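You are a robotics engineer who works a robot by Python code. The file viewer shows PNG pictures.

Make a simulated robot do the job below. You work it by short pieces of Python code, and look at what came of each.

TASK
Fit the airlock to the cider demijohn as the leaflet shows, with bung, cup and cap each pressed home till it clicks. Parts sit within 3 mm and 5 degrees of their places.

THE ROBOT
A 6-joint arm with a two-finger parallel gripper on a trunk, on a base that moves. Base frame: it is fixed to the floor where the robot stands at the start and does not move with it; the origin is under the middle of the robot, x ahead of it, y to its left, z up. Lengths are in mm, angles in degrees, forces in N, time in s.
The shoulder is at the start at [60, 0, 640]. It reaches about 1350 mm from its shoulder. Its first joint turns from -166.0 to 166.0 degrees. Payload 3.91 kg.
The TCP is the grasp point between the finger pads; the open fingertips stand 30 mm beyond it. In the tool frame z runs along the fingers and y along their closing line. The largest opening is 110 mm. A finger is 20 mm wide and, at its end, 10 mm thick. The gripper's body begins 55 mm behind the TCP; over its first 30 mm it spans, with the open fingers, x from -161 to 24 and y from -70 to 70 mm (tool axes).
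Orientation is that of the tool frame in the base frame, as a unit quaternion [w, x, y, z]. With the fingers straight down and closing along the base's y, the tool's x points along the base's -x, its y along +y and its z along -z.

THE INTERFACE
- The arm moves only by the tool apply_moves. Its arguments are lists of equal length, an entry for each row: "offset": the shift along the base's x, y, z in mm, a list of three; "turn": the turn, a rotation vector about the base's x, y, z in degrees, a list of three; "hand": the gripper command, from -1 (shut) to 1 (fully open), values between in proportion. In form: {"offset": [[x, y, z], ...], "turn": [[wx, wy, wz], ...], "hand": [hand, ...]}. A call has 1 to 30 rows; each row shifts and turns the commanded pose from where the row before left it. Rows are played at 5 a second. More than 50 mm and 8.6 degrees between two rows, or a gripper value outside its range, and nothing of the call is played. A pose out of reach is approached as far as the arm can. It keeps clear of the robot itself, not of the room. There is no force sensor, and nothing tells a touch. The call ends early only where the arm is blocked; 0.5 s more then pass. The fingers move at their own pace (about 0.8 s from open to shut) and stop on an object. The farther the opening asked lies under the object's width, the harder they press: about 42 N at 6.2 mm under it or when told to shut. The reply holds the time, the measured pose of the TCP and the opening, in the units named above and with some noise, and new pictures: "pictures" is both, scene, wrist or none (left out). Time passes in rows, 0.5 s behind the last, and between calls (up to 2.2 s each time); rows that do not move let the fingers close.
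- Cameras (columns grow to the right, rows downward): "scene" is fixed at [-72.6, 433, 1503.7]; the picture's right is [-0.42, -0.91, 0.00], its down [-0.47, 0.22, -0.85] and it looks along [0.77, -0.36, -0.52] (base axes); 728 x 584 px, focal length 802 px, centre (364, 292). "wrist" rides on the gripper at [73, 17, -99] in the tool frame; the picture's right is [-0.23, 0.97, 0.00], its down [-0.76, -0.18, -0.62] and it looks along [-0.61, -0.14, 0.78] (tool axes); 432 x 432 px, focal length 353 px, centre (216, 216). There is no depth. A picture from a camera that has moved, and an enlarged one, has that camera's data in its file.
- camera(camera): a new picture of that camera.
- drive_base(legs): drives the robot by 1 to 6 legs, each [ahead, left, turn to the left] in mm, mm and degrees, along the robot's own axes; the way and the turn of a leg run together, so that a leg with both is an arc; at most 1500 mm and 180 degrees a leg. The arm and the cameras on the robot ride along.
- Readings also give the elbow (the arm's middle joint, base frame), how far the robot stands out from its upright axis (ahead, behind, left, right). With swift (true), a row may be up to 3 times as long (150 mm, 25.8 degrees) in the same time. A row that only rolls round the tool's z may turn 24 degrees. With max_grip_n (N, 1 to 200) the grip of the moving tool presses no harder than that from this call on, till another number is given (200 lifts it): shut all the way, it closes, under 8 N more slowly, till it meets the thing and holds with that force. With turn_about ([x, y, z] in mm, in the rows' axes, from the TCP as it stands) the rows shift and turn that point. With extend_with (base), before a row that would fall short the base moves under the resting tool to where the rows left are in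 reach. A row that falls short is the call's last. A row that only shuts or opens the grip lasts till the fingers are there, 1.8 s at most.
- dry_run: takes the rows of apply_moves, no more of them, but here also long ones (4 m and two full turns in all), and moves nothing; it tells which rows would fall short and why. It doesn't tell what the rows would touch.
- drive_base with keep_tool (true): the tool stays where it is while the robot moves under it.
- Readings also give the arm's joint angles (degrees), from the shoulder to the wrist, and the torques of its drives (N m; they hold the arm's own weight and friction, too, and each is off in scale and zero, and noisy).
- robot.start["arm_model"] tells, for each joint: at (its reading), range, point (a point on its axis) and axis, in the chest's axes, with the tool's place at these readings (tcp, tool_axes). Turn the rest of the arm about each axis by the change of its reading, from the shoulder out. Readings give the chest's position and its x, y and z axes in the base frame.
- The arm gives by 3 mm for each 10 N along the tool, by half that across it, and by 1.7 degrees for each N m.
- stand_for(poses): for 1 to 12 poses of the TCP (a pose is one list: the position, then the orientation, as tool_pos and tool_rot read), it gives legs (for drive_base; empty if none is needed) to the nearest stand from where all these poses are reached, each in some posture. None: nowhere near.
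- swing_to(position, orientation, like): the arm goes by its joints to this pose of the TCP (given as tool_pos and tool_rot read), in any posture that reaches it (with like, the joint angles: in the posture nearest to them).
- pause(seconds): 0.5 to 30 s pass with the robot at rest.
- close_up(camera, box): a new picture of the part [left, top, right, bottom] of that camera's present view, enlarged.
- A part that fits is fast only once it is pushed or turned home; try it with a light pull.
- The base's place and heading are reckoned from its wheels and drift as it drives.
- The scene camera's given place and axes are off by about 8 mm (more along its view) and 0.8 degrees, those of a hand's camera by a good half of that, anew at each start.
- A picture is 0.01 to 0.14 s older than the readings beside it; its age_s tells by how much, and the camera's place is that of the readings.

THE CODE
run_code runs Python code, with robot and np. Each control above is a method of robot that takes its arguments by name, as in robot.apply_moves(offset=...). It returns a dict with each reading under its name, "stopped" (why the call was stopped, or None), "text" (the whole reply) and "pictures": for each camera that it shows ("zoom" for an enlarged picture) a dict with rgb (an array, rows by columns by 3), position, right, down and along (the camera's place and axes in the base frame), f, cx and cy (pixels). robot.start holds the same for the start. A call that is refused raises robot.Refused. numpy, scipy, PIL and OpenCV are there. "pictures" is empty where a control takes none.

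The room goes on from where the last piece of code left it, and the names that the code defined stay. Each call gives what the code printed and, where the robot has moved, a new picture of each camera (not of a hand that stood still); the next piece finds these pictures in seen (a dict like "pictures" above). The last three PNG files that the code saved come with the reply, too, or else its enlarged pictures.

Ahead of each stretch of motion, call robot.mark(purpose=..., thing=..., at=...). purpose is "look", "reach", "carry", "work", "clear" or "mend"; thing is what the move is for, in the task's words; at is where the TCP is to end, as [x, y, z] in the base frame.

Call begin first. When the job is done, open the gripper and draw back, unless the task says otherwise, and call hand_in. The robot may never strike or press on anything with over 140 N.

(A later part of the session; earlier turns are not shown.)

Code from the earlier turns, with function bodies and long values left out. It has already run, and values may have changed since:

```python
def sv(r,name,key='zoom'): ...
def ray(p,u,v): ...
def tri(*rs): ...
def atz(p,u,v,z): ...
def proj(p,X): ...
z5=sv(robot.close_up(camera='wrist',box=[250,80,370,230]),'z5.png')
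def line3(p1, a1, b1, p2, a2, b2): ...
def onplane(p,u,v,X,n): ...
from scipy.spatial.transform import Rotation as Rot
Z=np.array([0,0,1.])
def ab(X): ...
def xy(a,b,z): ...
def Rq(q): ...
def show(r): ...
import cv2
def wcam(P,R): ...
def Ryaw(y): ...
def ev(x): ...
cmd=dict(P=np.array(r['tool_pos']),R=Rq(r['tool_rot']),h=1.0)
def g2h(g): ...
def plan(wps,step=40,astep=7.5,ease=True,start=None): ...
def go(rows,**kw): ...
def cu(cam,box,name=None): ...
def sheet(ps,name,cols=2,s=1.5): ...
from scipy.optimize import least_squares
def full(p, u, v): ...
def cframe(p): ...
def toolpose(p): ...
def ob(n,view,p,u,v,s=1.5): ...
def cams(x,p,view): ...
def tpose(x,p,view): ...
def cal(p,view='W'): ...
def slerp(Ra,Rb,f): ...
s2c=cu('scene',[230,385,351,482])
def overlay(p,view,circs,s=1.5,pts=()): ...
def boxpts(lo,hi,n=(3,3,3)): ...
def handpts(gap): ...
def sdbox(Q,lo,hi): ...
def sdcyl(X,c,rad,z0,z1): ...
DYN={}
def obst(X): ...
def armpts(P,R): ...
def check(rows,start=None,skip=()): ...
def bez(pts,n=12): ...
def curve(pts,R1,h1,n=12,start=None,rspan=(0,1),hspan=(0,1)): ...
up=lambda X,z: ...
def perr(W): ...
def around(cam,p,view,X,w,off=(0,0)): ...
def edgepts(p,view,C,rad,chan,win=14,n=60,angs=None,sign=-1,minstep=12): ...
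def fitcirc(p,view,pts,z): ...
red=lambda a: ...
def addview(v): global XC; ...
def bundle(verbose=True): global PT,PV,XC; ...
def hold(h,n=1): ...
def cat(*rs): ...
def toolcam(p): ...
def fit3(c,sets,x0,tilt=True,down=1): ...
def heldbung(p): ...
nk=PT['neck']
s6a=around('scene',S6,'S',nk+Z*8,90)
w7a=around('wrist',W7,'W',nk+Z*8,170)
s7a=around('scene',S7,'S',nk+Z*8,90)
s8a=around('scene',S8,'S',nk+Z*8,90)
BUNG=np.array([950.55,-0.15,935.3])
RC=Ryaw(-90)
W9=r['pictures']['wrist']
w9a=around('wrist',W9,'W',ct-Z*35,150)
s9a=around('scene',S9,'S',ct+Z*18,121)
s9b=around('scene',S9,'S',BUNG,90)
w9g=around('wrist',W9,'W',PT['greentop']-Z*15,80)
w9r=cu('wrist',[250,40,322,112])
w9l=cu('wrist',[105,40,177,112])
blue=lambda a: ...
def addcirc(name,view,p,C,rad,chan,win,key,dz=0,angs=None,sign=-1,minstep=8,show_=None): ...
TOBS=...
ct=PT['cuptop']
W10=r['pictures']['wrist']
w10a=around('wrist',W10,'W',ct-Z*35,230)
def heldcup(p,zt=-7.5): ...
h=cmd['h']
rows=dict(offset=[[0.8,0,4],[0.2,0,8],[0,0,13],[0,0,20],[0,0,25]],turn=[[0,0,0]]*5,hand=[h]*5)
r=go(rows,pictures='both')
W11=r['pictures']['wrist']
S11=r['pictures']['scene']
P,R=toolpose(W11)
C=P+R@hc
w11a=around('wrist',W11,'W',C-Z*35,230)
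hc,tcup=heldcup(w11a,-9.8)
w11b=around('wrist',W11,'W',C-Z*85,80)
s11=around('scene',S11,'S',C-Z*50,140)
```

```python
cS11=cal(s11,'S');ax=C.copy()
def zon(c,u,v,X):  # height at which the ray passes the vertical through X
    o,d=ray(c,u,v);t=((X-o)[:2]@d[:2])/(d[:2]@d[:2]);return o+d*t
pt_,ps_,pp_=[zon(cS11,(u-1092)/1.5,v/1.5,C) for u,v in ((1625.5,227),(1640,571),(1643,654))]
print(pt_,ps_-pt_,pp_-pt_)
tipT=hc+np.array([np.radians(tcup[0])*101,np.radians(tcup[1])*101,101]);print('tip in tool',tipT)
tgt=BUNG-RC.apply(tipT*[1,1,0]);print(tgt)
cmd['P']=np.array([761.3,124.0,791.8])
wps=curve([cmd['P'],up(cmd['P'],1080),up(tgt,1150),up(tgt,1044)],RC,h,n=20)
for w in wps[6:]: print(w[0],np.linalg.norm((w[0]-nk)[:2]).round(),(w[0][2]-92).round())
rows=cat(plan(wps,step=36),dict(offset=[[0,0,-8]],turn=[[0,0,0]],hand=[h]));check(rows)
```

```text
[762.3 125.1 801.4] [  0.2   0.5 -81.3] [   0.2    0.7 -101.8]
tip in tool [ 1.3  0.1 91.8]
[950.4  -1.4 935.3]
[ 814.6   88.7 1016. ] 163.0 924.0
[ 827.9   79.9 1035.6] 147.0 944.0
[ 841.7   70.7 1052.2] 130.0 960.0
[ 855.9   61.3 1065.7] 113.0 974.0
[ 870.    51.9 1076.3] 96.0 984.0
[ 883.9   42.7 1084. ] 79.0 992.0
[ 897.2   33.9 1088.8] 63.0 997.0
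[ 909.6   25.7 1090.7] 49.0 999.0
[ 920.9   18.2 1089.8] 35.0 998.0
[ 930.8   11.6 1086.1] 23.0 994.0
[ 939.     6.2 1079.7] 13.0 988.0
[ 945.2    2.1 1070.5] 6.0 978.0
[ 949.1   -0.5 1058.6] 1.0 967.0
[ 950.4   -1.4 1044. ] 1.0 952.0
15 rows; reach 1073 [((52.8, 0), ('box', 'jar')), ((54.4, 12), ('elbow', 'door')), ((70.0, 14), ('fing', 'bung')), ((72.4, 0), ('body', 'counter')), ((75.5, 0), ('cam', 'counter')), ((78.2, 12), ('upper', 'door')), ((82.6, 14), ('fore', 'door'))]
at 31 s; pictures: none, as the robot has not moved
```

```python
cmd['P']=cmd['P']+np.array([2.0,-0.8,-1.5])
wps=curve([cmd['P'],up(cmd['P'],1080),up(tgt,1150),up(tgt,1044)],RC,h,n=20)
rows=cat(plan(wps,step=36),dict(offset=[[0,0,-8]],turn=[[0,0,0]],hand=[h]))
r=go(rows,pictures='both');show(r)
W12=r['pictures']['wrist'];S12=r['pictures']['scene'];perr(W12)
P,R=toolpose(W12);C=P+R@hc
w12a=around('wrist',W12,'W',C-Z*35,230);hc,tcup=heldcup(w12a,-9.5)
w12b=around('wrist',W12,'W',BUNG+Z*4,80)
s12=around('scene',S12,'S',BUNG+Z*12,72)
tip=P+R@tipT
sheet([overlay(w12b,'W',[(BUNG,18),(BUNG,5.9),(tip,3.8,(0,255,255))],2),overlay(s12,'S',[(BUNG,18),(BUNG,5.9),(tip,3.8,(0,255,255))],1.5)],'g12.png',s=1)
```

```text
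stopped None
time 34.1
tool_pos [949.3, 0.1, 1038.6]
tool_rot [0.0, 0.707, 0.708, 0.0]
finger_gap 38.7
joint angles [49.4, 29.1, 0.0, 53.8, 0.0, 96.8, 80.5]
joint torques [1.6, -49.83, 0.09, -21.4, -0.59, 0.0, 0.11]
elbow [411.3, 89.8, 1134.0]
robot x, y, heading [41.8, 105.7, 39.8]
cam-derived [ 950.6    0.4 1038.8] err [0.2 1.8 2.8] [0.14, 0.04, 0.08] | read err [-1.1  1.5  2.6] [-0.0, -0.0, 0.08]
cup in tool [0.74, -0.02, -9.28] tilt [0.31, 0.27] 0.08660763585879394 62 62 51
at 34 s; pictures: scene, wrist
```

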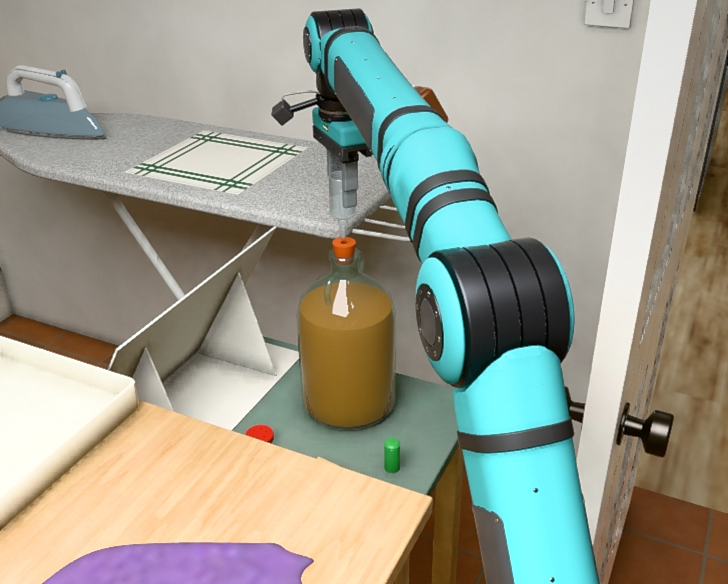

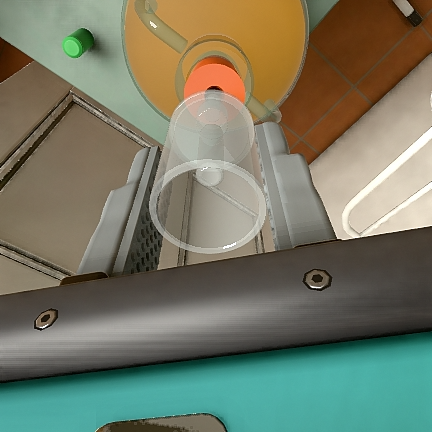

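View /workdir/runs/start0/g12.png

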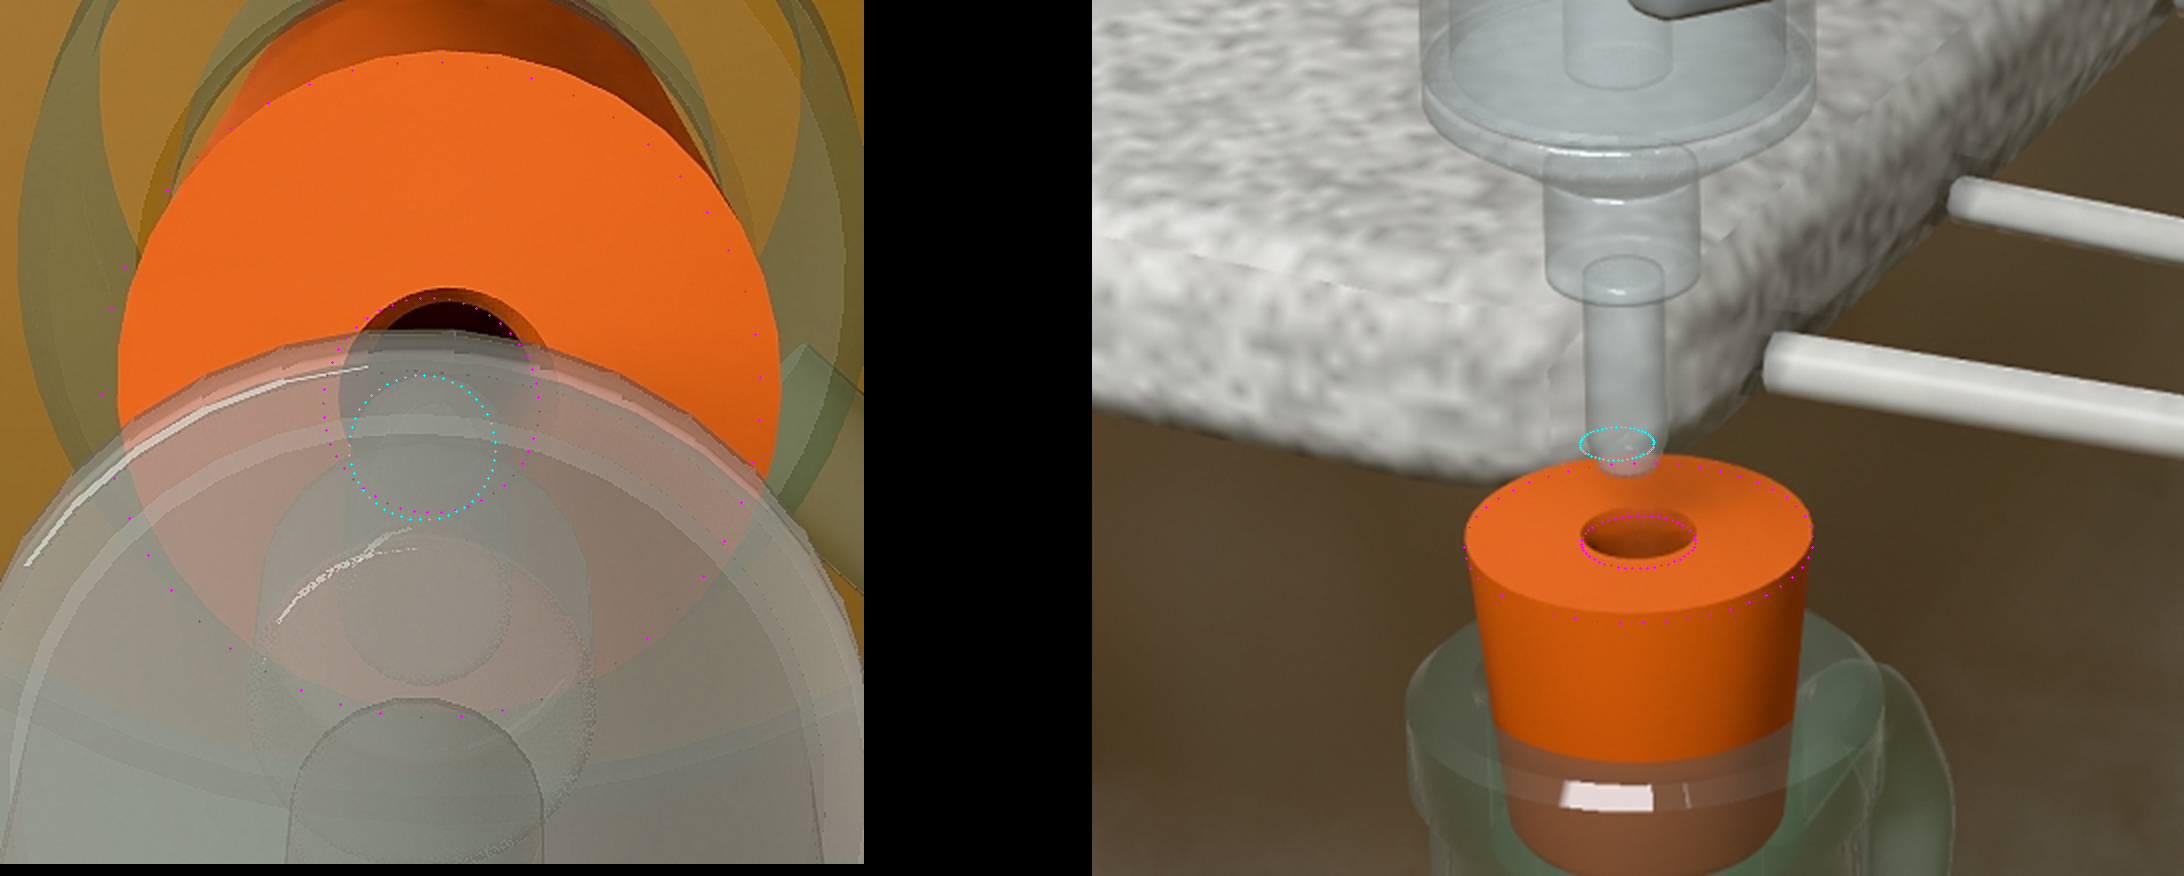

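```python
rows=dict(offset=[[0.6,-1.25,-3],[0,0,-5],[0,0,-6],[0,0,-5]],turn=[[0,0,0]]*4,hand=[h]*4)
r=go(rows,pictures='both');show(r)
W13=r['pictures']['wrist'];S13=r['pictures']['scene'];perr(W13)
P,R=toolpose(W13);C=P+R@hc
w13a=around('wrist',W13,'W',C-Z*35,230);hc,tcup=heldcup(w13a,-9.5)
w13b=around('wrist',W13,'W',BUNG+Z*4,80)
s13=around('scene',S13,'S',BUNG+Z*12,72)
sheet([cv2.resize(w13b['rgb'],None,fx=2,fy=2,interpolation=cv2.INTER_CUBIC),cv2.resize(s13['rgb'],None,fx=1.5,fy=1.5,interpolation=cv2.INTER_CUBIC)],'g13.png',s=1)
```

```text
stopped None
time 35.3
tool_pos [949.9, -1.2, 1018.5]
tool_rot [0.0, 0.707, 0.708, 0.0]
finger_gap 38.7
joint angles [49.5, 28.8, 0.0, 56.5, 0.1, 94.4, 80.4]
joint torques [1.25, -49.2, 0.58, -21.56, -0.63, 0.11, 0.17]
elbow [412.0, 88.3, 1139.8]
robot x, y, heading [41.8, 105.7, 39.8]
cam-derived [ 949.8   -2.4 1019.2] err [-1.2  0.3  2.2] [0.1, 0.11, 0.15] | read err [-1.1  1.5  1.5] [-0.0, -0.0, 0.08]
cup in tool [0.68, -0.06, -9.18] tilt [0.26, 0.15] 0.08058598094142866 62 62 51
at 35 s; pictures: scene, wrist
```

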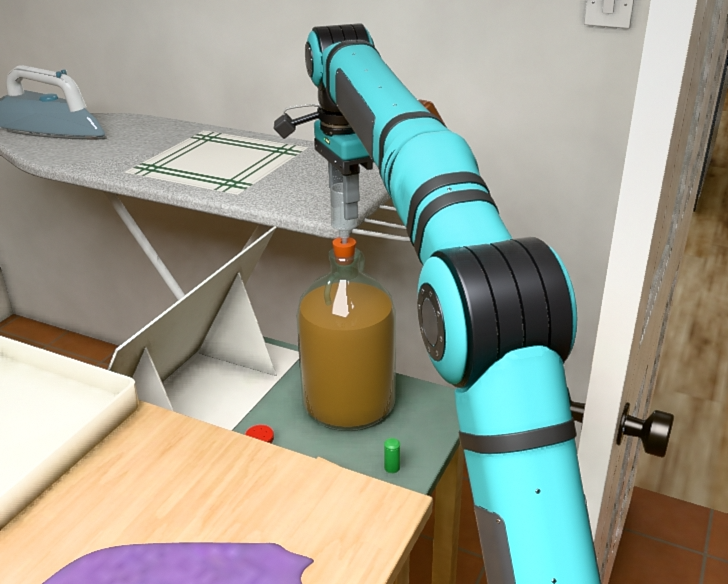

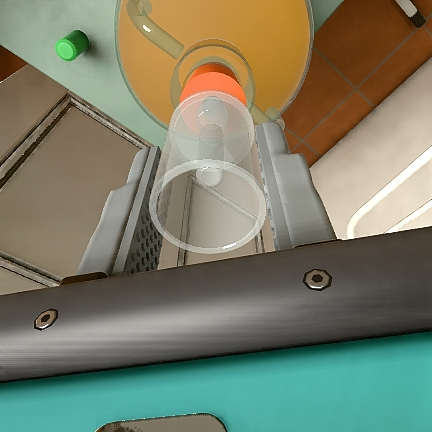

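View /workdir/runs/start0/g13.png

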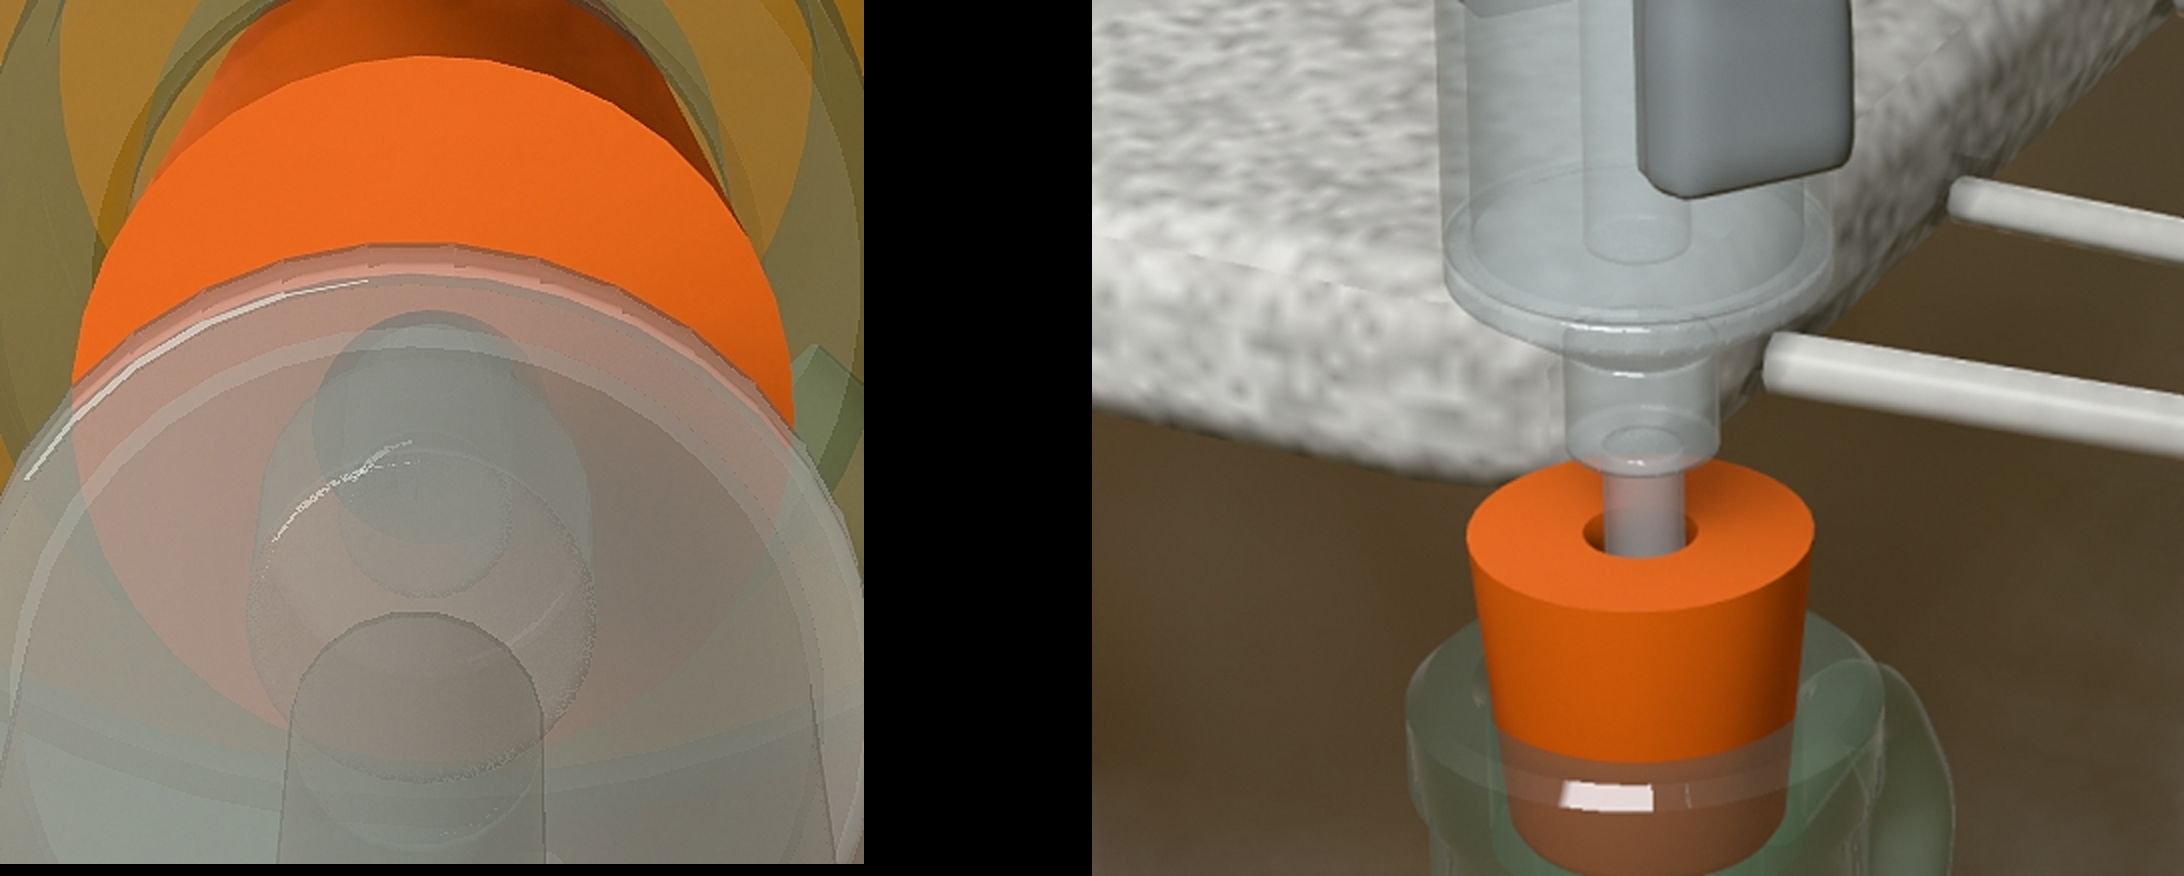

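```python
robot.mark(purpose='work',thing='cup',at=[950.1,-1.2,1008.3])
rows=dict(offset=[[0.2,0.35,-4],[0,0,-4],[0,0,-4],[0,0,-3.5],[0,0,-3],[0,0,0]],turn=[[0,0,0]]*6,hand=[h]*6)
r=go(rows,pictures='both');show(r)
W14=r['pictures']['wrist'];S14=r['pictures']['scene'];perr(W14)
P,R=toolpose(W14);C=P+R@hc
w14a=around('wrist',W14,'W',C-Z*35,230);hc,tcup=heldcup(w14a,-9.5)
s14=around('scene',S14,'S',BUNG+Z*12,72)
sheet([s13,s14],'g14.png',s=1.3)
```

```text
stopped None
time 36.6
tool_pos [949.5, -0.8, 1007.7]
tool_rot [0.001, 0.707, 0.708, -0.001]
finger_gap 38.7
joint angles [49.4, 28.7, 0.0, 57.9, -0.1, 93.2, 80.5]
joint torques [1.41, -33.95, 0.61, -11.75, -0.62, -0.12, -0.03]
elbow [410.5, 89.7, 1137.2]
robot x, y, heading [41.8, 105.7, 39.8]
cam-derived [ 949.7   -2.1 1007.3] err [-1.6  0.2  8.8] [-0.11, 0.16, 0.12] | read err [-1.7  1.5  9.2] [-0.16, 0.0, 0.08]
cup in tool [0.85, 0.03, -9.5] tilt [0.41, 0.2] 0.07481976222568676 62 62 51
at 37 s; pictures: scene, wrist, g14.png
```

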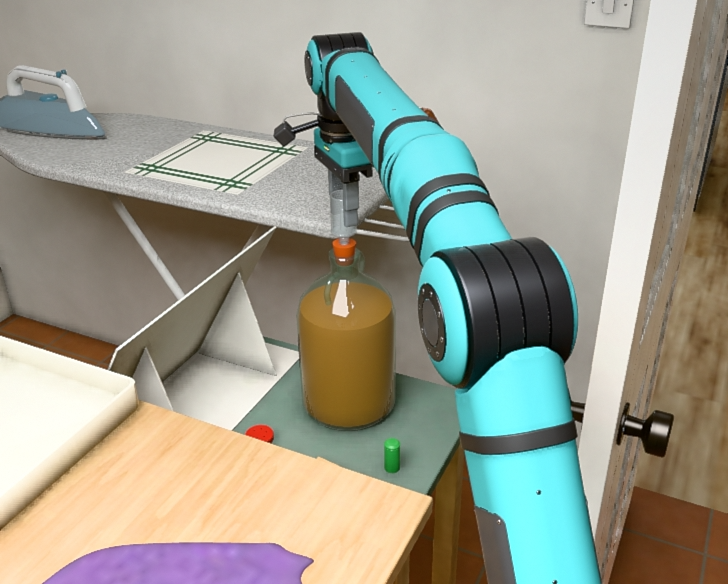

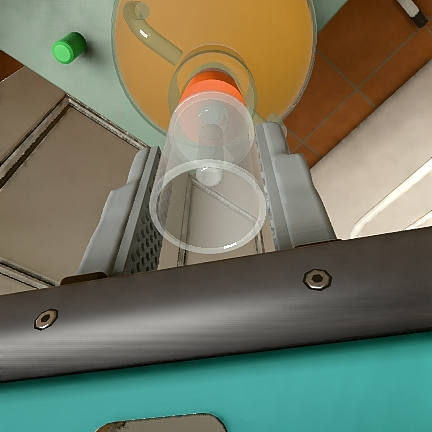

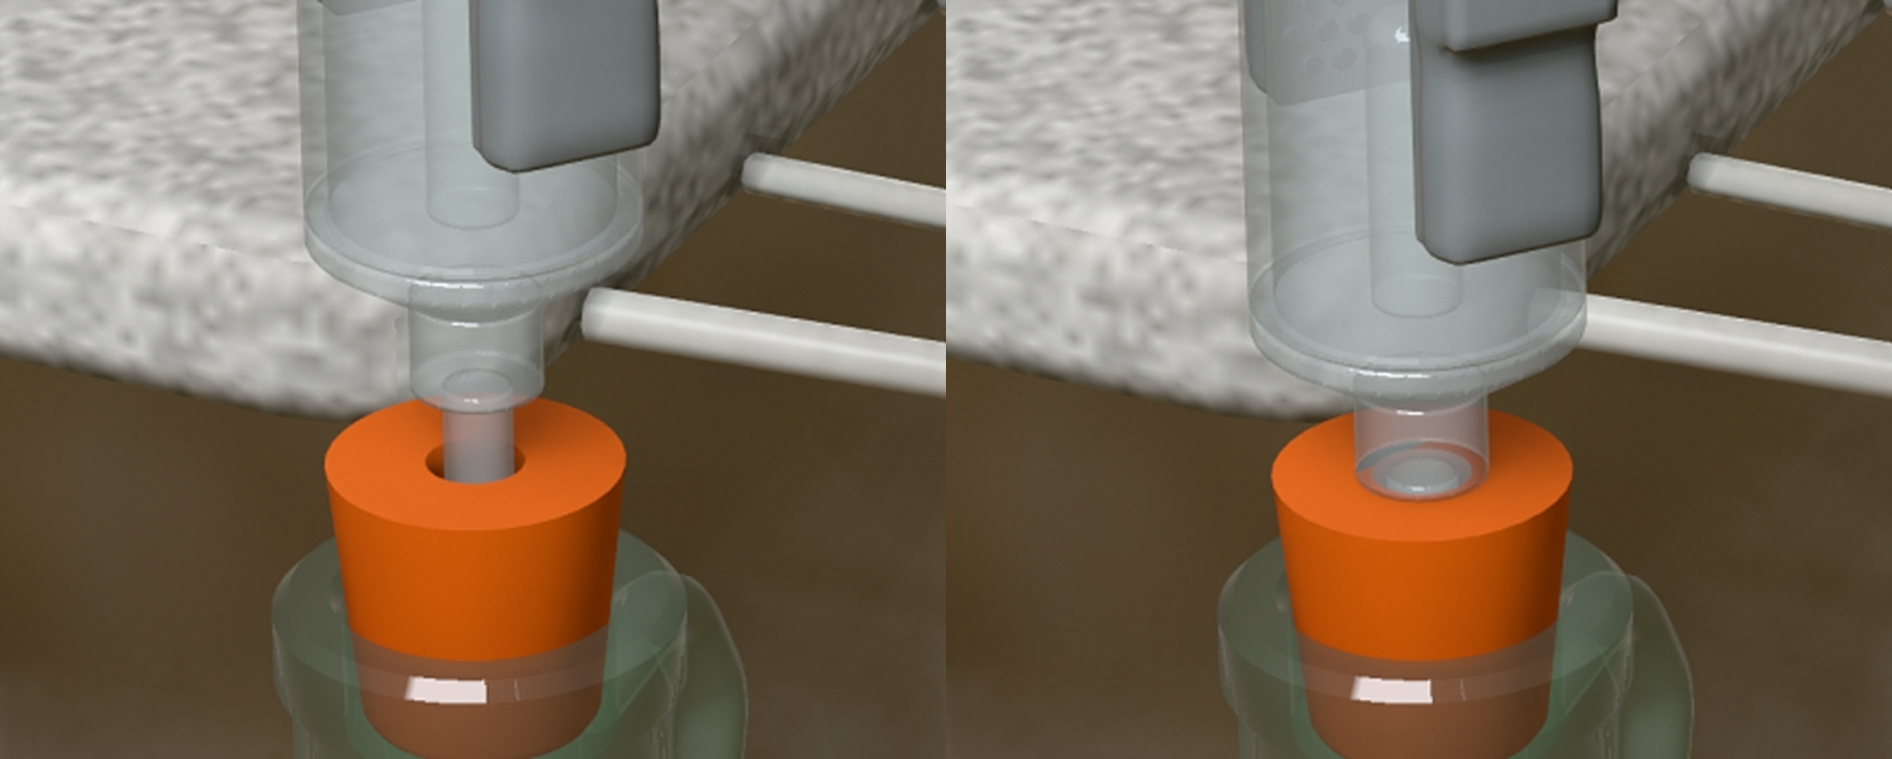

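```python
def bungz(p):
    im=p['rgb'].astype(np.float32);C=BUNG+Z*.3
    pts=edgepts(p,'S',C,18,red,11,angs=np.arange(75,190,3),minstep=6,sign=-1);c=cal(p,'S')
    def res(x):
        X=np.array([atz(c,u,v,x[1]) for u,v in pts])[:,:2];return np.linalg.norm(X-(BUNG[:2]+x[0]*np.array(c['right'][:2])),axis=1)-17.98
    s=least_squares(res,[0,935.5],loss='cauchy',f_scale=.1);return s.x.round(2).tolist(),len(pts),round(float(np.median(abs(s.fun))),3)
for n_,p in dict(s6a=s6a,press=s7a,pull=s8a,after=s9b,s12=s12,s13=s13,s14=s14).items(): print(n_,bungz(p))
def same(p,ref):
    k=p['f']/ref['f'];gx,gy=np.meshgrid(np.arange(728)+.5,np.arange(584)+.5)
    return cv2.remap(p['rgb'],((gx-ref['cx'])*k+p['cx']-.5).astype(np.float32),((gy-ref['cy'])*k+p['cy']-.5).astype(np.float32),cv2.INTER_CUBIC)[240:584,190:540].copy()
ims=[same(p,s14) for p in (s7a,s8a,s9b,s12,s14)]
for i in ims: i[175,::4]=(0,255,0);i[121,::4]=(0,255,0)
sheet(ims,'g14.png',cols=5,s=1.2)
```

```text
s6a ([1.77, 933.31], 11, 0.221)
press ([0.15, 935.14], 20, 0.037)
pull ([0.11, 935.25], 21, 0.027)
after ([-0.34, 936.9], 39, 0.399)
s12 ([-0.04, 936.5], 39, 0.035)
s13 ([0.18, 936.59], 39, 0.044)
s14 ([0.29, 935.13], 39, 0.031)
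at 37 s; pictures: none, as the robot has not moved
```

View /workdir/runs/start0/g14.png

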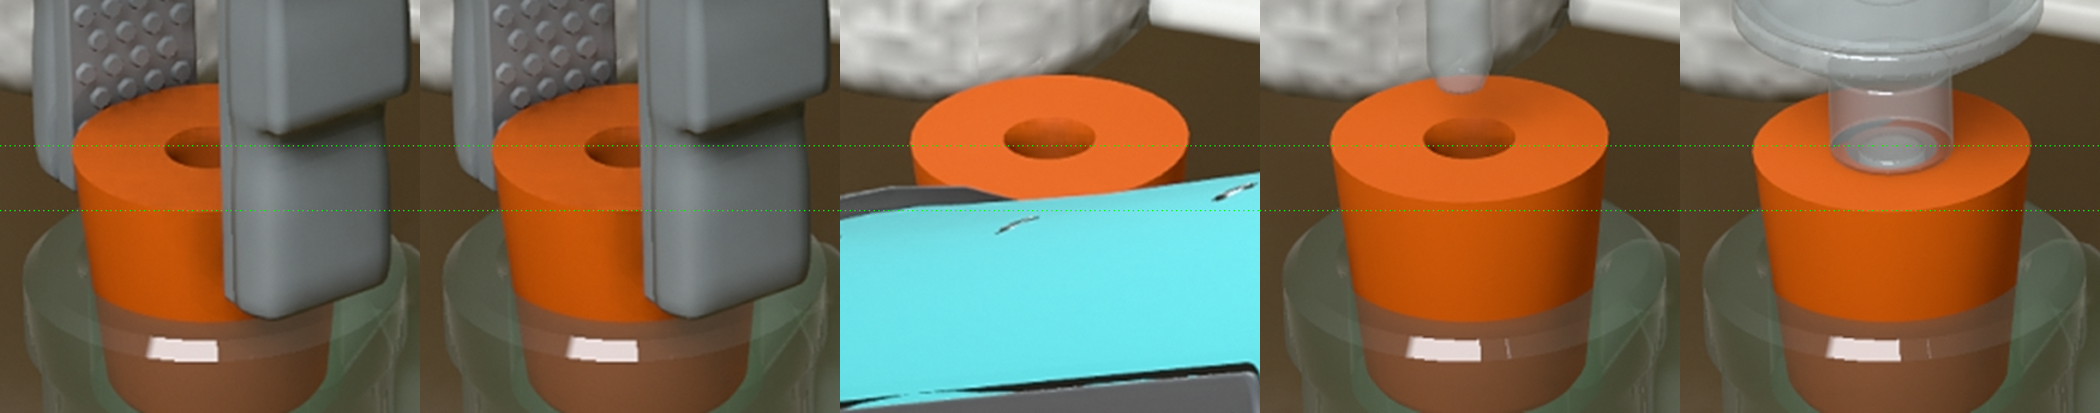

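```python
dz=1007.2-cmd['P'][2];print(dz)
rows=dict(offset=[[0,0,dz*.45],[0,0,dz*.35],[0,0,dz*.2]],turn=[[0,0,0]]*3,hand=[h]*3)
r=go(rows,pictures='both');show(r)
W15=r['pictures']['wrist'];S15=r['pictures']['scene'];perr(W15)
s15=around('scene',S15,'S',BUNG+Z*12,72);print(bungz(s15))
ims=[same(p,s14) for p in (s14,s15)]
sheet([s14,s15],'g15.png',s=1.3)
```

```text
8.700000000000045
stopped None
time 37.5
tool_pos [950.0, -0.9, 1007.7]
tool_rot [-0.001, 0.707, 0.707, -0.002]
finger_gap 38.7
joint angles [49.4, 28.8, 0.0, 57.7, 0.0, 93.5, 80.5]
joint torques [1.97, -48.13, 0.14, -20.99, -0.53, -0.2, 0.05]
elbow [409.7, 86.4, 1138.6]
robot x, y, heading [41.8, 105.7, 39.8]
cam-derived [ 951.    -0.5 1006.9] err [-0.2  1.8 -0.3] [0.11, 0.35, 0.08] | read err [-1.2  1.4  0.5] [-0.08, 0.24, 0.0]
([0.27, 935.45], 39, 0.04)
at 38 s; pictures: scene, wrist, g15.png
```

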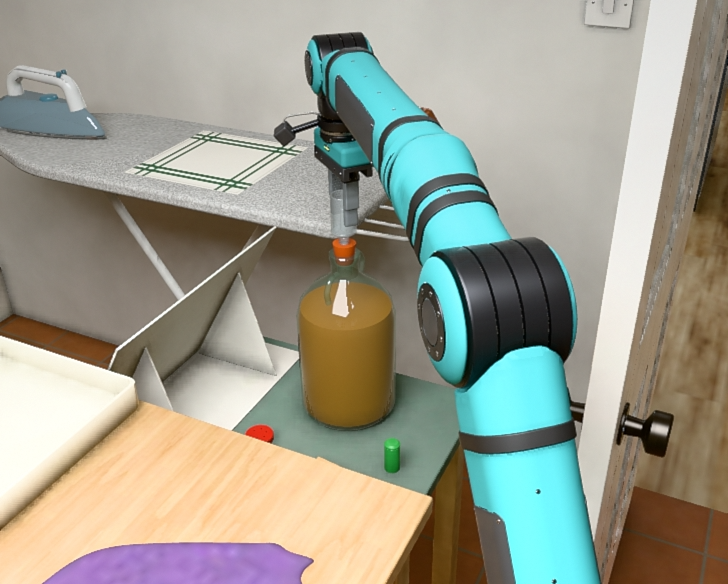

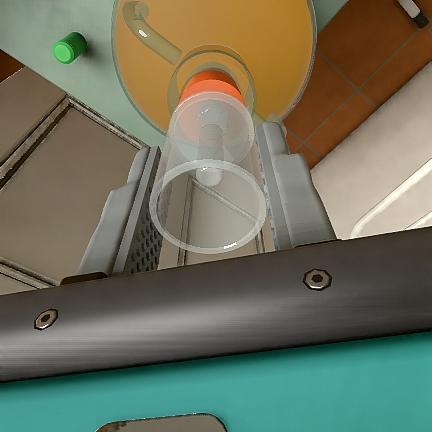

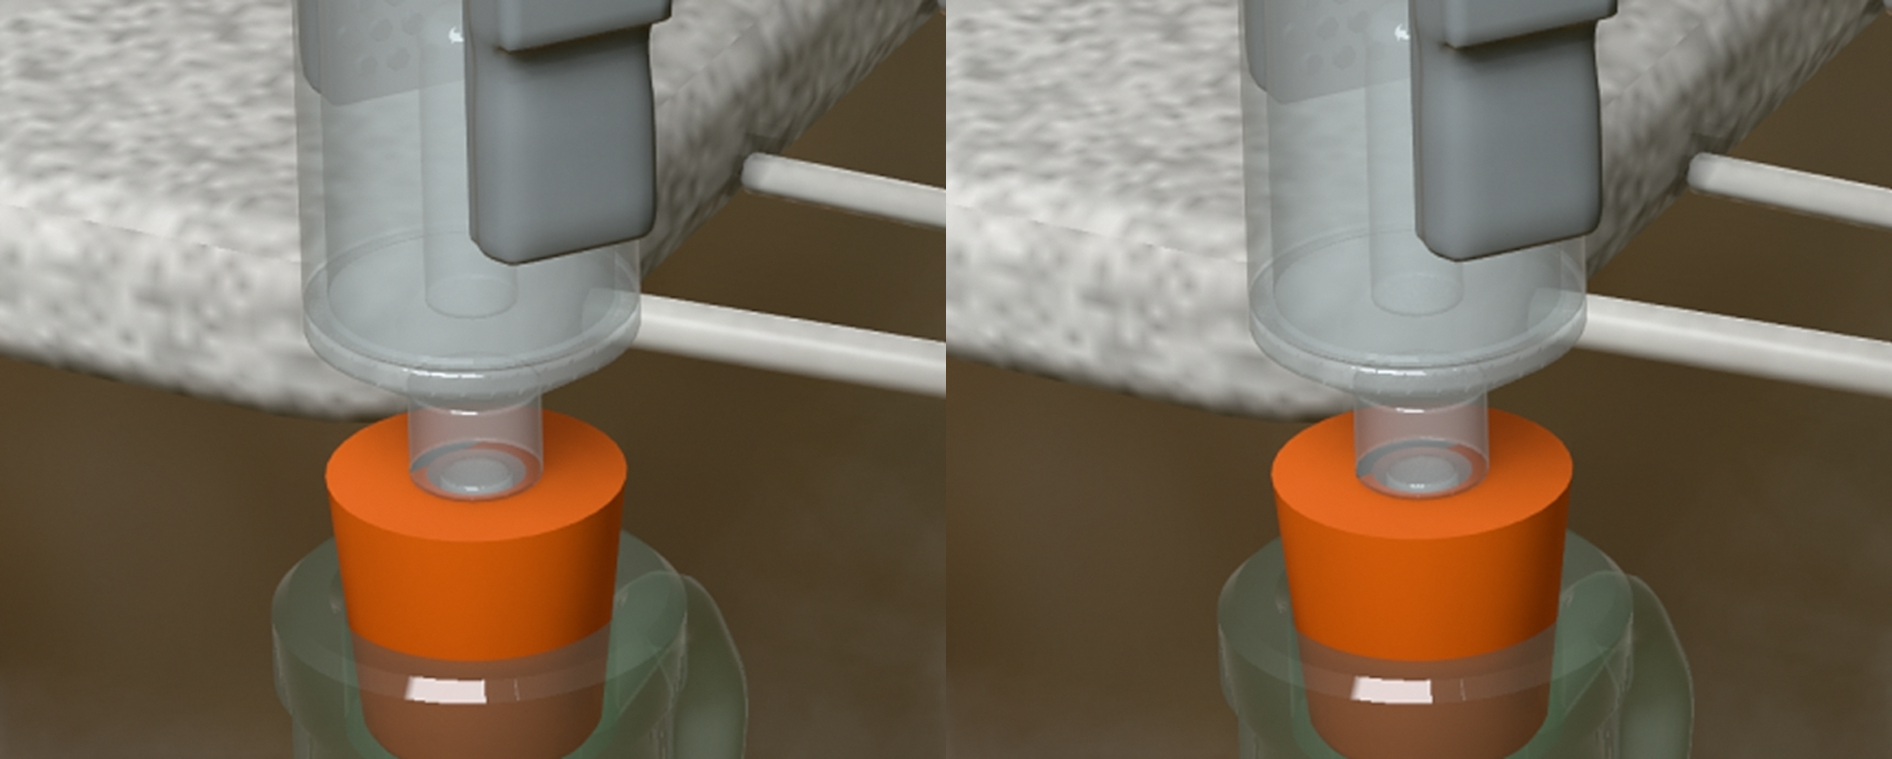

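```python
s15b=around('scene',S15,'S',BUNG+Z*12,72);print('now',bungz(s15b))
rows=dict(offset=[[0,0,0.8],[0,0,0.8]],turn=[[0,0,0]]*2,hand=[h]*2)
r=go(rows,pictures='both');show(r)
W16=r['pictures']['wrist'];S16=r['pictures']['scene'];perr(W16)
s16=around('scene',S16,'S',BUNG+Z*12,72);print(bungz(s16))
def shift(pa,pb,box):
    l,t,r_,b=box;a=cv2.cvtColor(pa['rgb'],cv2.COLOR_RGB2GRAY).astype(np.float32);b_=cv2.cvtColor(pb['rgb'],cv2.COLOR_RGB2GRAY).astype(np.float32)
    m=cv2.matchTemplate(b_,a[t:b,l:r_],cv2.TM_CCOEFF_NORMED);m=m[max(t-40,0):t+40,l-15:l+15];j,i=np.unravel_index(m.argmax(),m.shape)
    dy=j+.5*(m[j-1,i]-m[j+1,i])/(m[j-1,i]-2*m[j,i]+m[j+1,i]) if 0<j<m.shape[0]-1 else j
    return round(float(-(dy+max(t-40,0)-t)/5.74),2),int(i-15),round(float(m.max()),2)
for nm,p in (('15',s15),('16',s16)): print(nm,'finger',shift(s14,p,(350,120,520,215)),'cup',shift(s14,p,(300,270,430,325)),'bung',shift(s14,p,(270,395,460,430)))
sheet([s15,s16],'g16.png',s=1.3)
```

```text
now ([0.27, 935.44], 39, 0.036)
stopped None
time 38.7
tool_pos [949.8, -1.5, 1009.8]
tool_rot [0.001, 0.706, 0.708, 0.0]
finger_gap 38.7
joint angles [49.5, 28.6, 0.0, 57.8, 0.0, 93.4, 80.5]
joint torques [0.33, -50.59, 0.57, -21.84, -0.61, -0.1, 0.15]
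elbow [407.7, 88.1, 1141.0]
robot x, y, heading [41.8, 105.7, 39.8]
cam-derived [ 949.9   -1.8 1009.7] err [-1.3  0.6  0.9] [-0.03, 0.11, 0.01] | read err [-1.4  0.8  1. ] [-0.08, -0.08, 0.16]
([0.27, 937.12], 39, 0.045)
15 finger (0.43, 0, 0.99) cup (0.35, 0, 0.99) bung (0.3, 0, 1.0)
16 finger (2.11, 0, 0.99) cup (2.06, 0, 0.97) bung (2.02, 0, 1.0)
at 39 s; pictures: scene, wrist, g16.png
```

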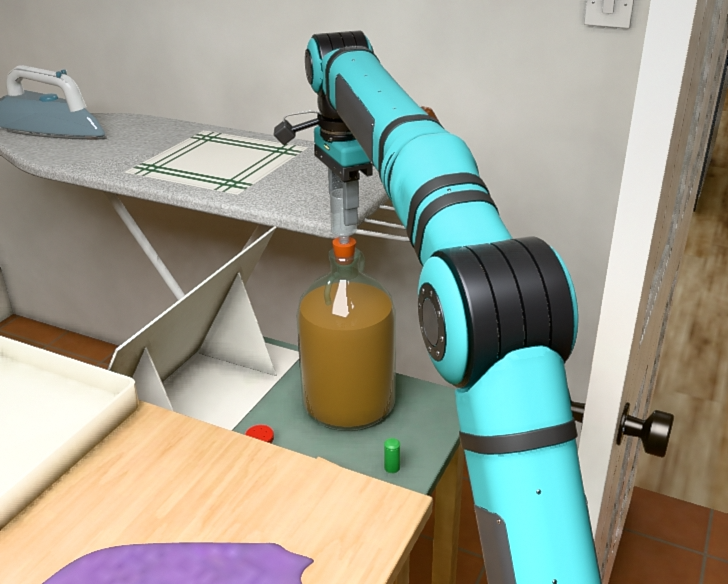

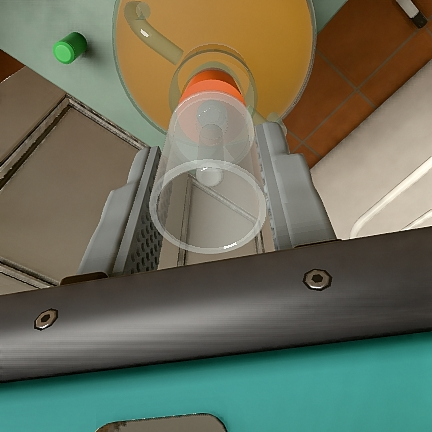

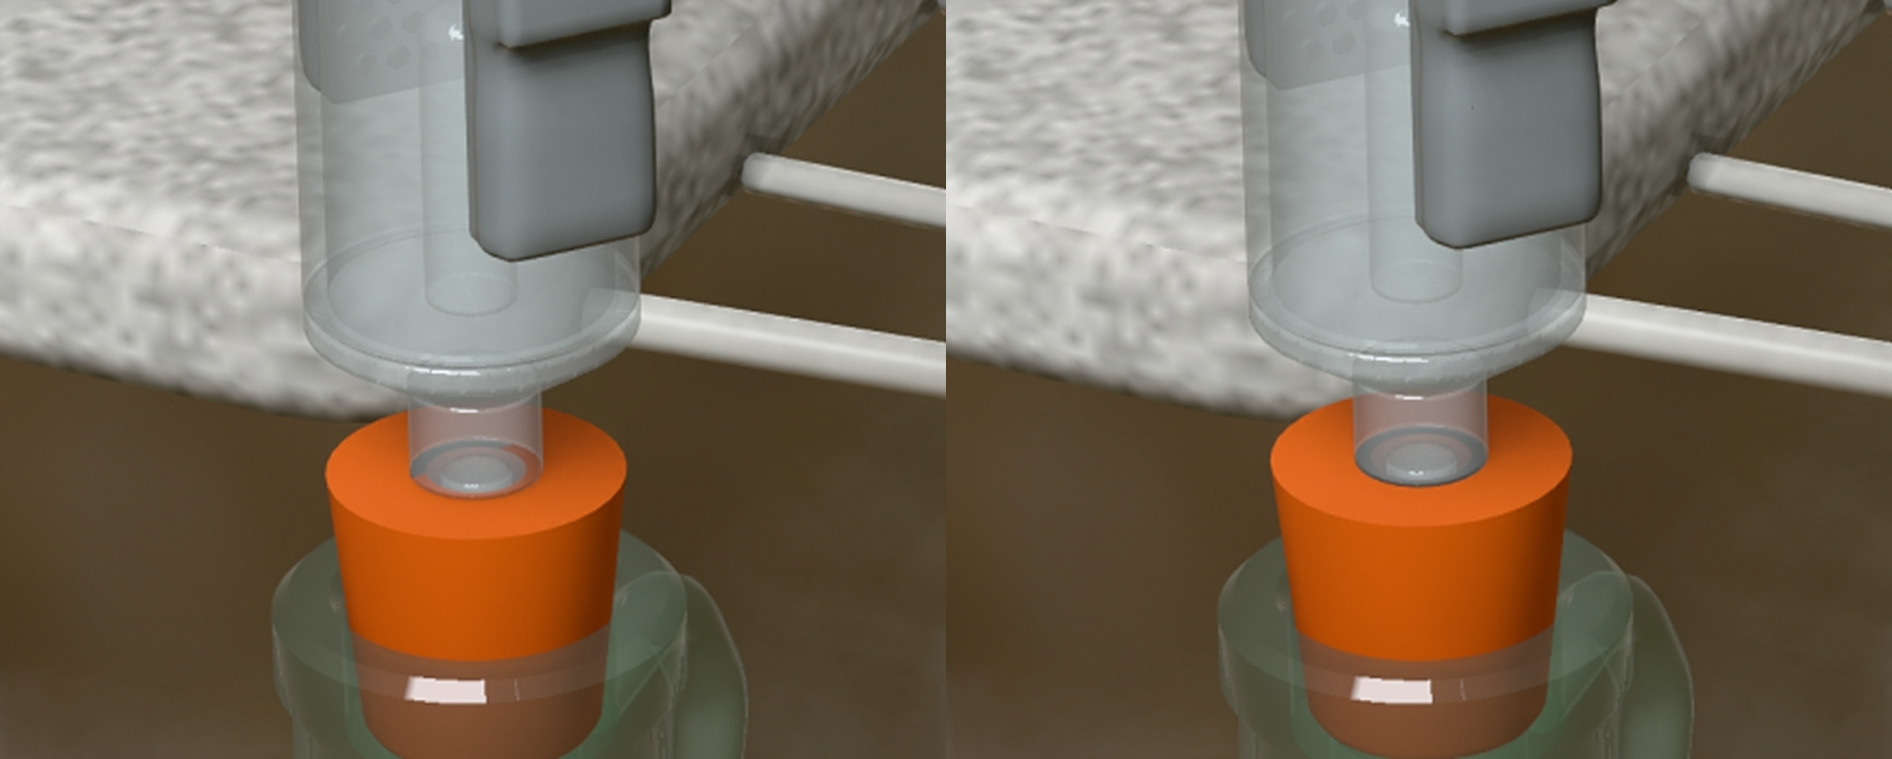

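```python
robot.mark(purpose='mend',thing='bung',at=[950.0,-1.2,1007.6])
dzs=[5,9,8,0,-7,-8,-6,-4.5,-4,-3,0]
rows=dict(offset=[[0,0.05 if i==5 else 0,d] for i,d in enumerate(dzs)],turn=[[0,0,0]]*len(dzs),hand=[h]*len(dzs))
r=go(rows,pictures='both');show(r)
W17=r['pictures']['wrist'];S17=r['pictures']['scene'];perr(W17);print(cmd['P'])
s17=around('scene',S17,'S',BUNG+Z*12,72);print(bungz(s17))
def shifts(p): print('finger',shift(s14,p,(350,120,520,215)),'cup',shift(s14,p,(300,270,430,325)),'bung',shift(s14,p,(270,395,460,430)))
shifts(s17)
```

```text
stopped None
time 41.2
tool_pos [948.3, -2.5, 1007.8]
tool_rot [0.004, 0.706, 0.708, 0.004]
finger_gap 38.7
joint angles [49.5, 28.2, 0.0, 58.7, 0.2, 92.2, 80.4]
joint torques [2.55, -35.09, -0.23, -10.57, -0.77, 1.18, -0.03]
elbow [402.9, 88.6, 1144.1]
robot x, y, heading [41.9, 105.7, 39.8]
cam-derived [ 948.5   -1.8 1007.5] err [-2.7  0.4  9.2] [0.07, -0.58, 0.19] | read err [-2.9 -0.2  9.5] [0.0, -0.65, 0.16]
[951.2  -2.3 998.3]
([1.01, 934.85], 39, 0.052)
finger (-0.72, 6, 0.99) cup (-0.35, 4, 0.98) bung (-0.29, 4, 1.0)
at 41 s; pictures: scene, wrist, 118_zoom.png
```

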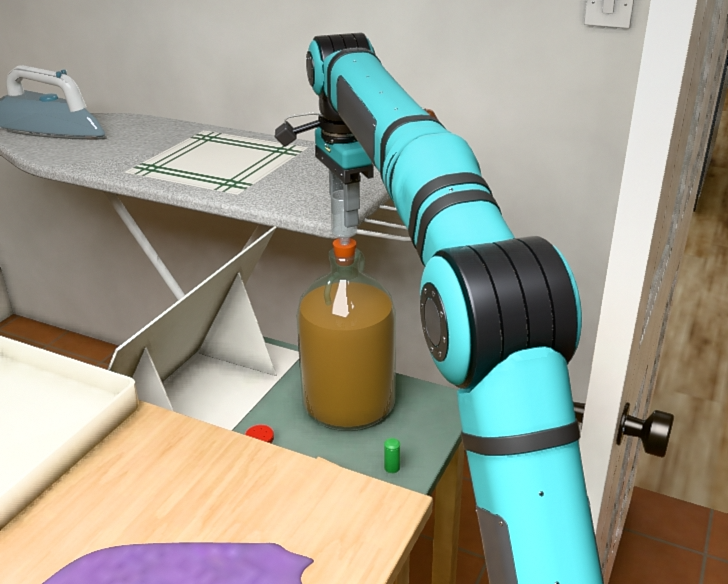

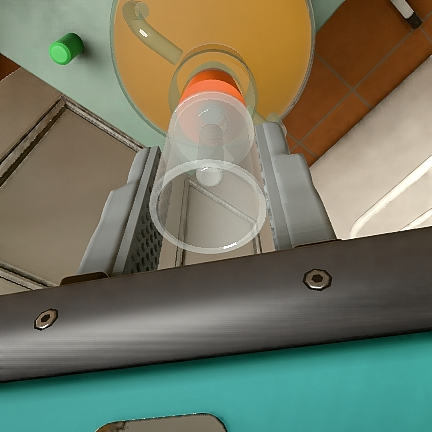

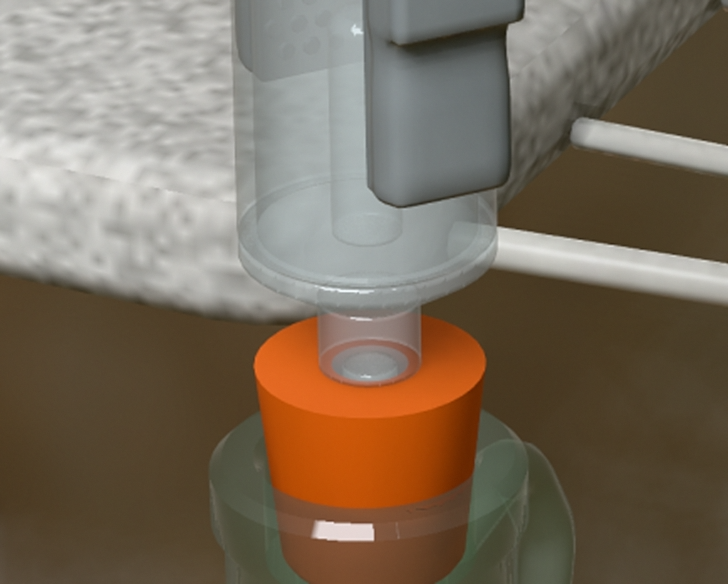

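```python
print('neck',shift(s14,s17,(205,470,245,560)),shift(s14,s17,(480,420,580,560)))
robot.mark(purpose='work',thing='bung',at=[950.0,-1.2,1007.6])
dz=1008.8-cmd['P'][2]
rows=dict(offset=[[0,0,dz*.45],[0,0,dz*.35],[0,0,dz*.2]],turn=[[0,0,0]]*3,hand=[h]*3)
r=go(rows,pictures='both');show(r)
W18=r['pictures']['wrist'];S18=r['pictures']['scene'];perr(W18);print(cmd['P'])
s18=around('scene',S18,'S',BUNG+Z*12,72);print(bungz(s18));shifts(s18)
sheet([s17,s18],'g18.png',s=1.3)
```

```text
neck (0.03, 0, 0.98) (-0.0, 0, 0.99)
stopped None
time 42.2
tool_pos [950.8, -2.3, 1008.9]
tool_rot [-0.001, 0.706, 0.708, 0.0]
finger_gap 38.7
joint angles [49.4, 28.6, 0.0, 57.8, 0.0, 93.3, 80.5]
joint torques [2.19, -49.99, 0.13, -21.62, -0.48, -0.02, 0.0]
elbow [409.0, 90.4, 1136.7]
robot x, y, heading [41.8, 105.7, 39.8]
cam-derived [ 950.7   -1.9 1009.8] err [-0.5  0.4  1. ] [0.01, -0.0, 0.11] | read err [-0.4 -0.   0.1] [0.08, 0.08, 0.16]
[ 951.2   -2.3 1008.8]
([0.31, 937.26], 39, 0.041)
finger (2.24, 0, 0.99) cup (2.22, 0, 0.96) bung (2.15, 0, 1.0)
at 42 s; pictures: scene, wrist, g18.png
```

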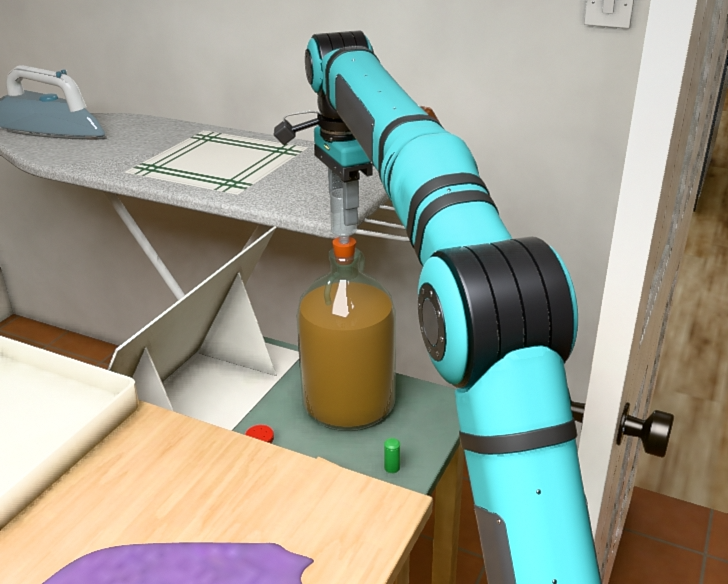

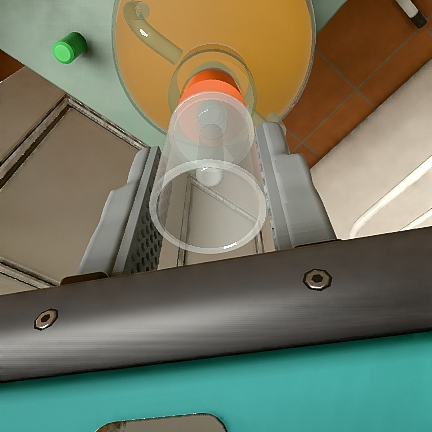

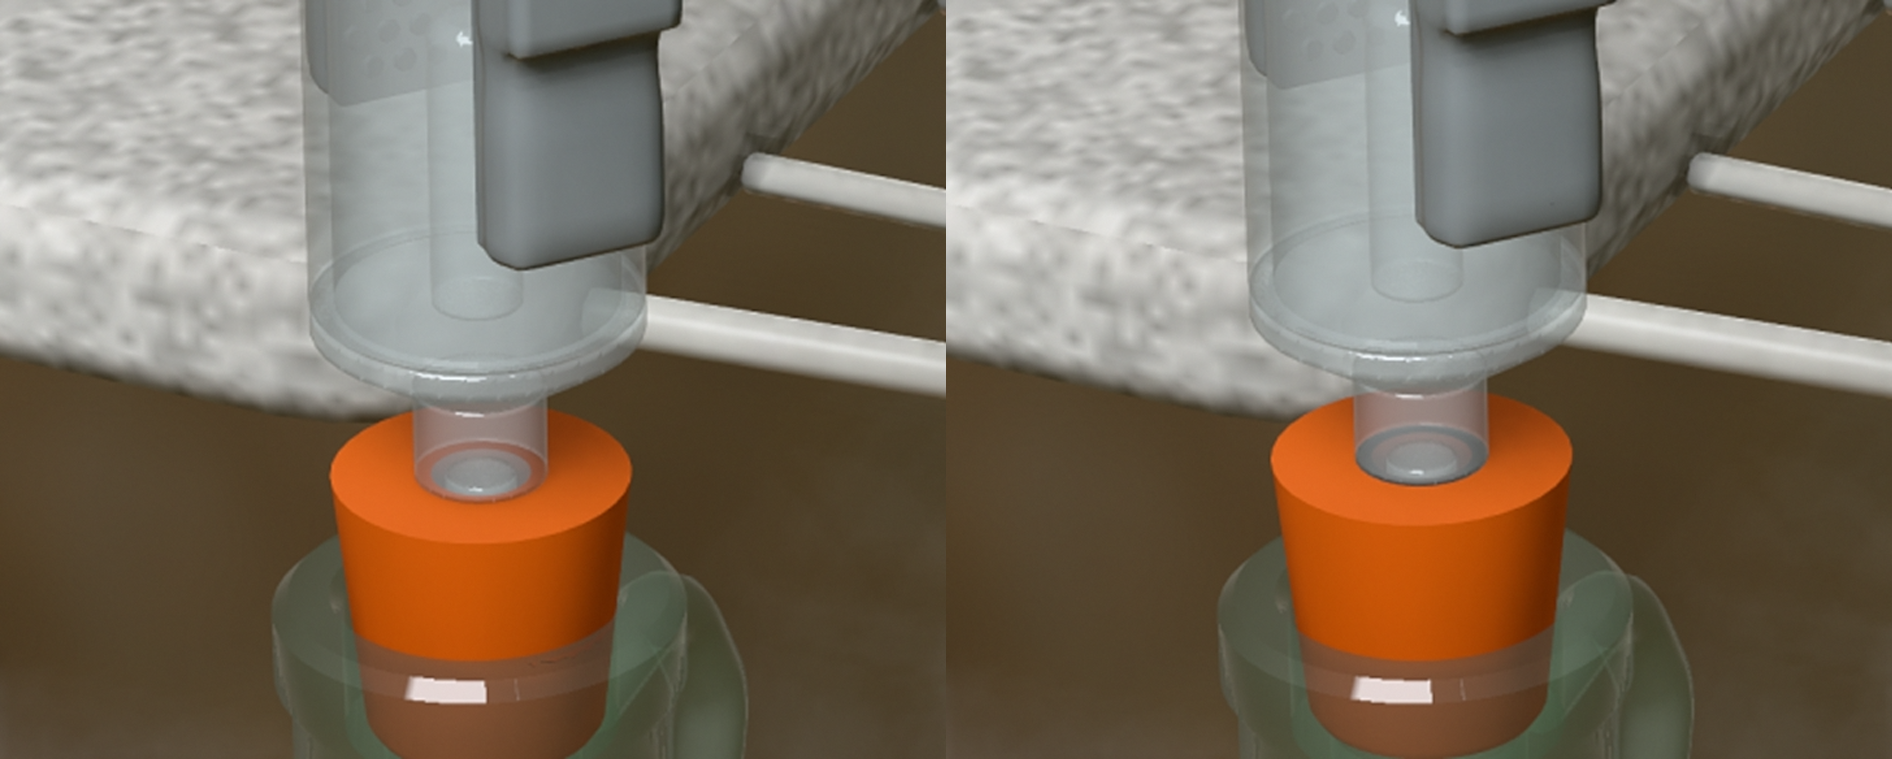

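```python
w18b=around('wrist',W18,'W',BUNG-Z*6,110)
P,R=toolpose(W18)
sheet([overlay(w18b,'W',[(BUNG+Z*2,18,(0,255,0)),(PT['neck']-Z*2,24.8,(0,255,255)),(PT['neck']-Z*17,16.4,(255,255,0))],2.4),cv2.resize(w7a['rgb'],None,fx=2.4,fy=2.4,interpolation=cv2.INTER_CUBIC)],'g19.png',s=1)
print(heldcup(around('wrist',W18,'W',P+R@hc-Z*35,230),-9.5))
```

```text
cup in tool [0.87, 0.03, -9.54] tilt [0.33, 0.12] 0.08394439326413305 62 62 51
(array([ 0.9,  0. , -9.5]), array([0.3, 0.1]))
at 42 s; pictures: none, as the robot has not moved
```

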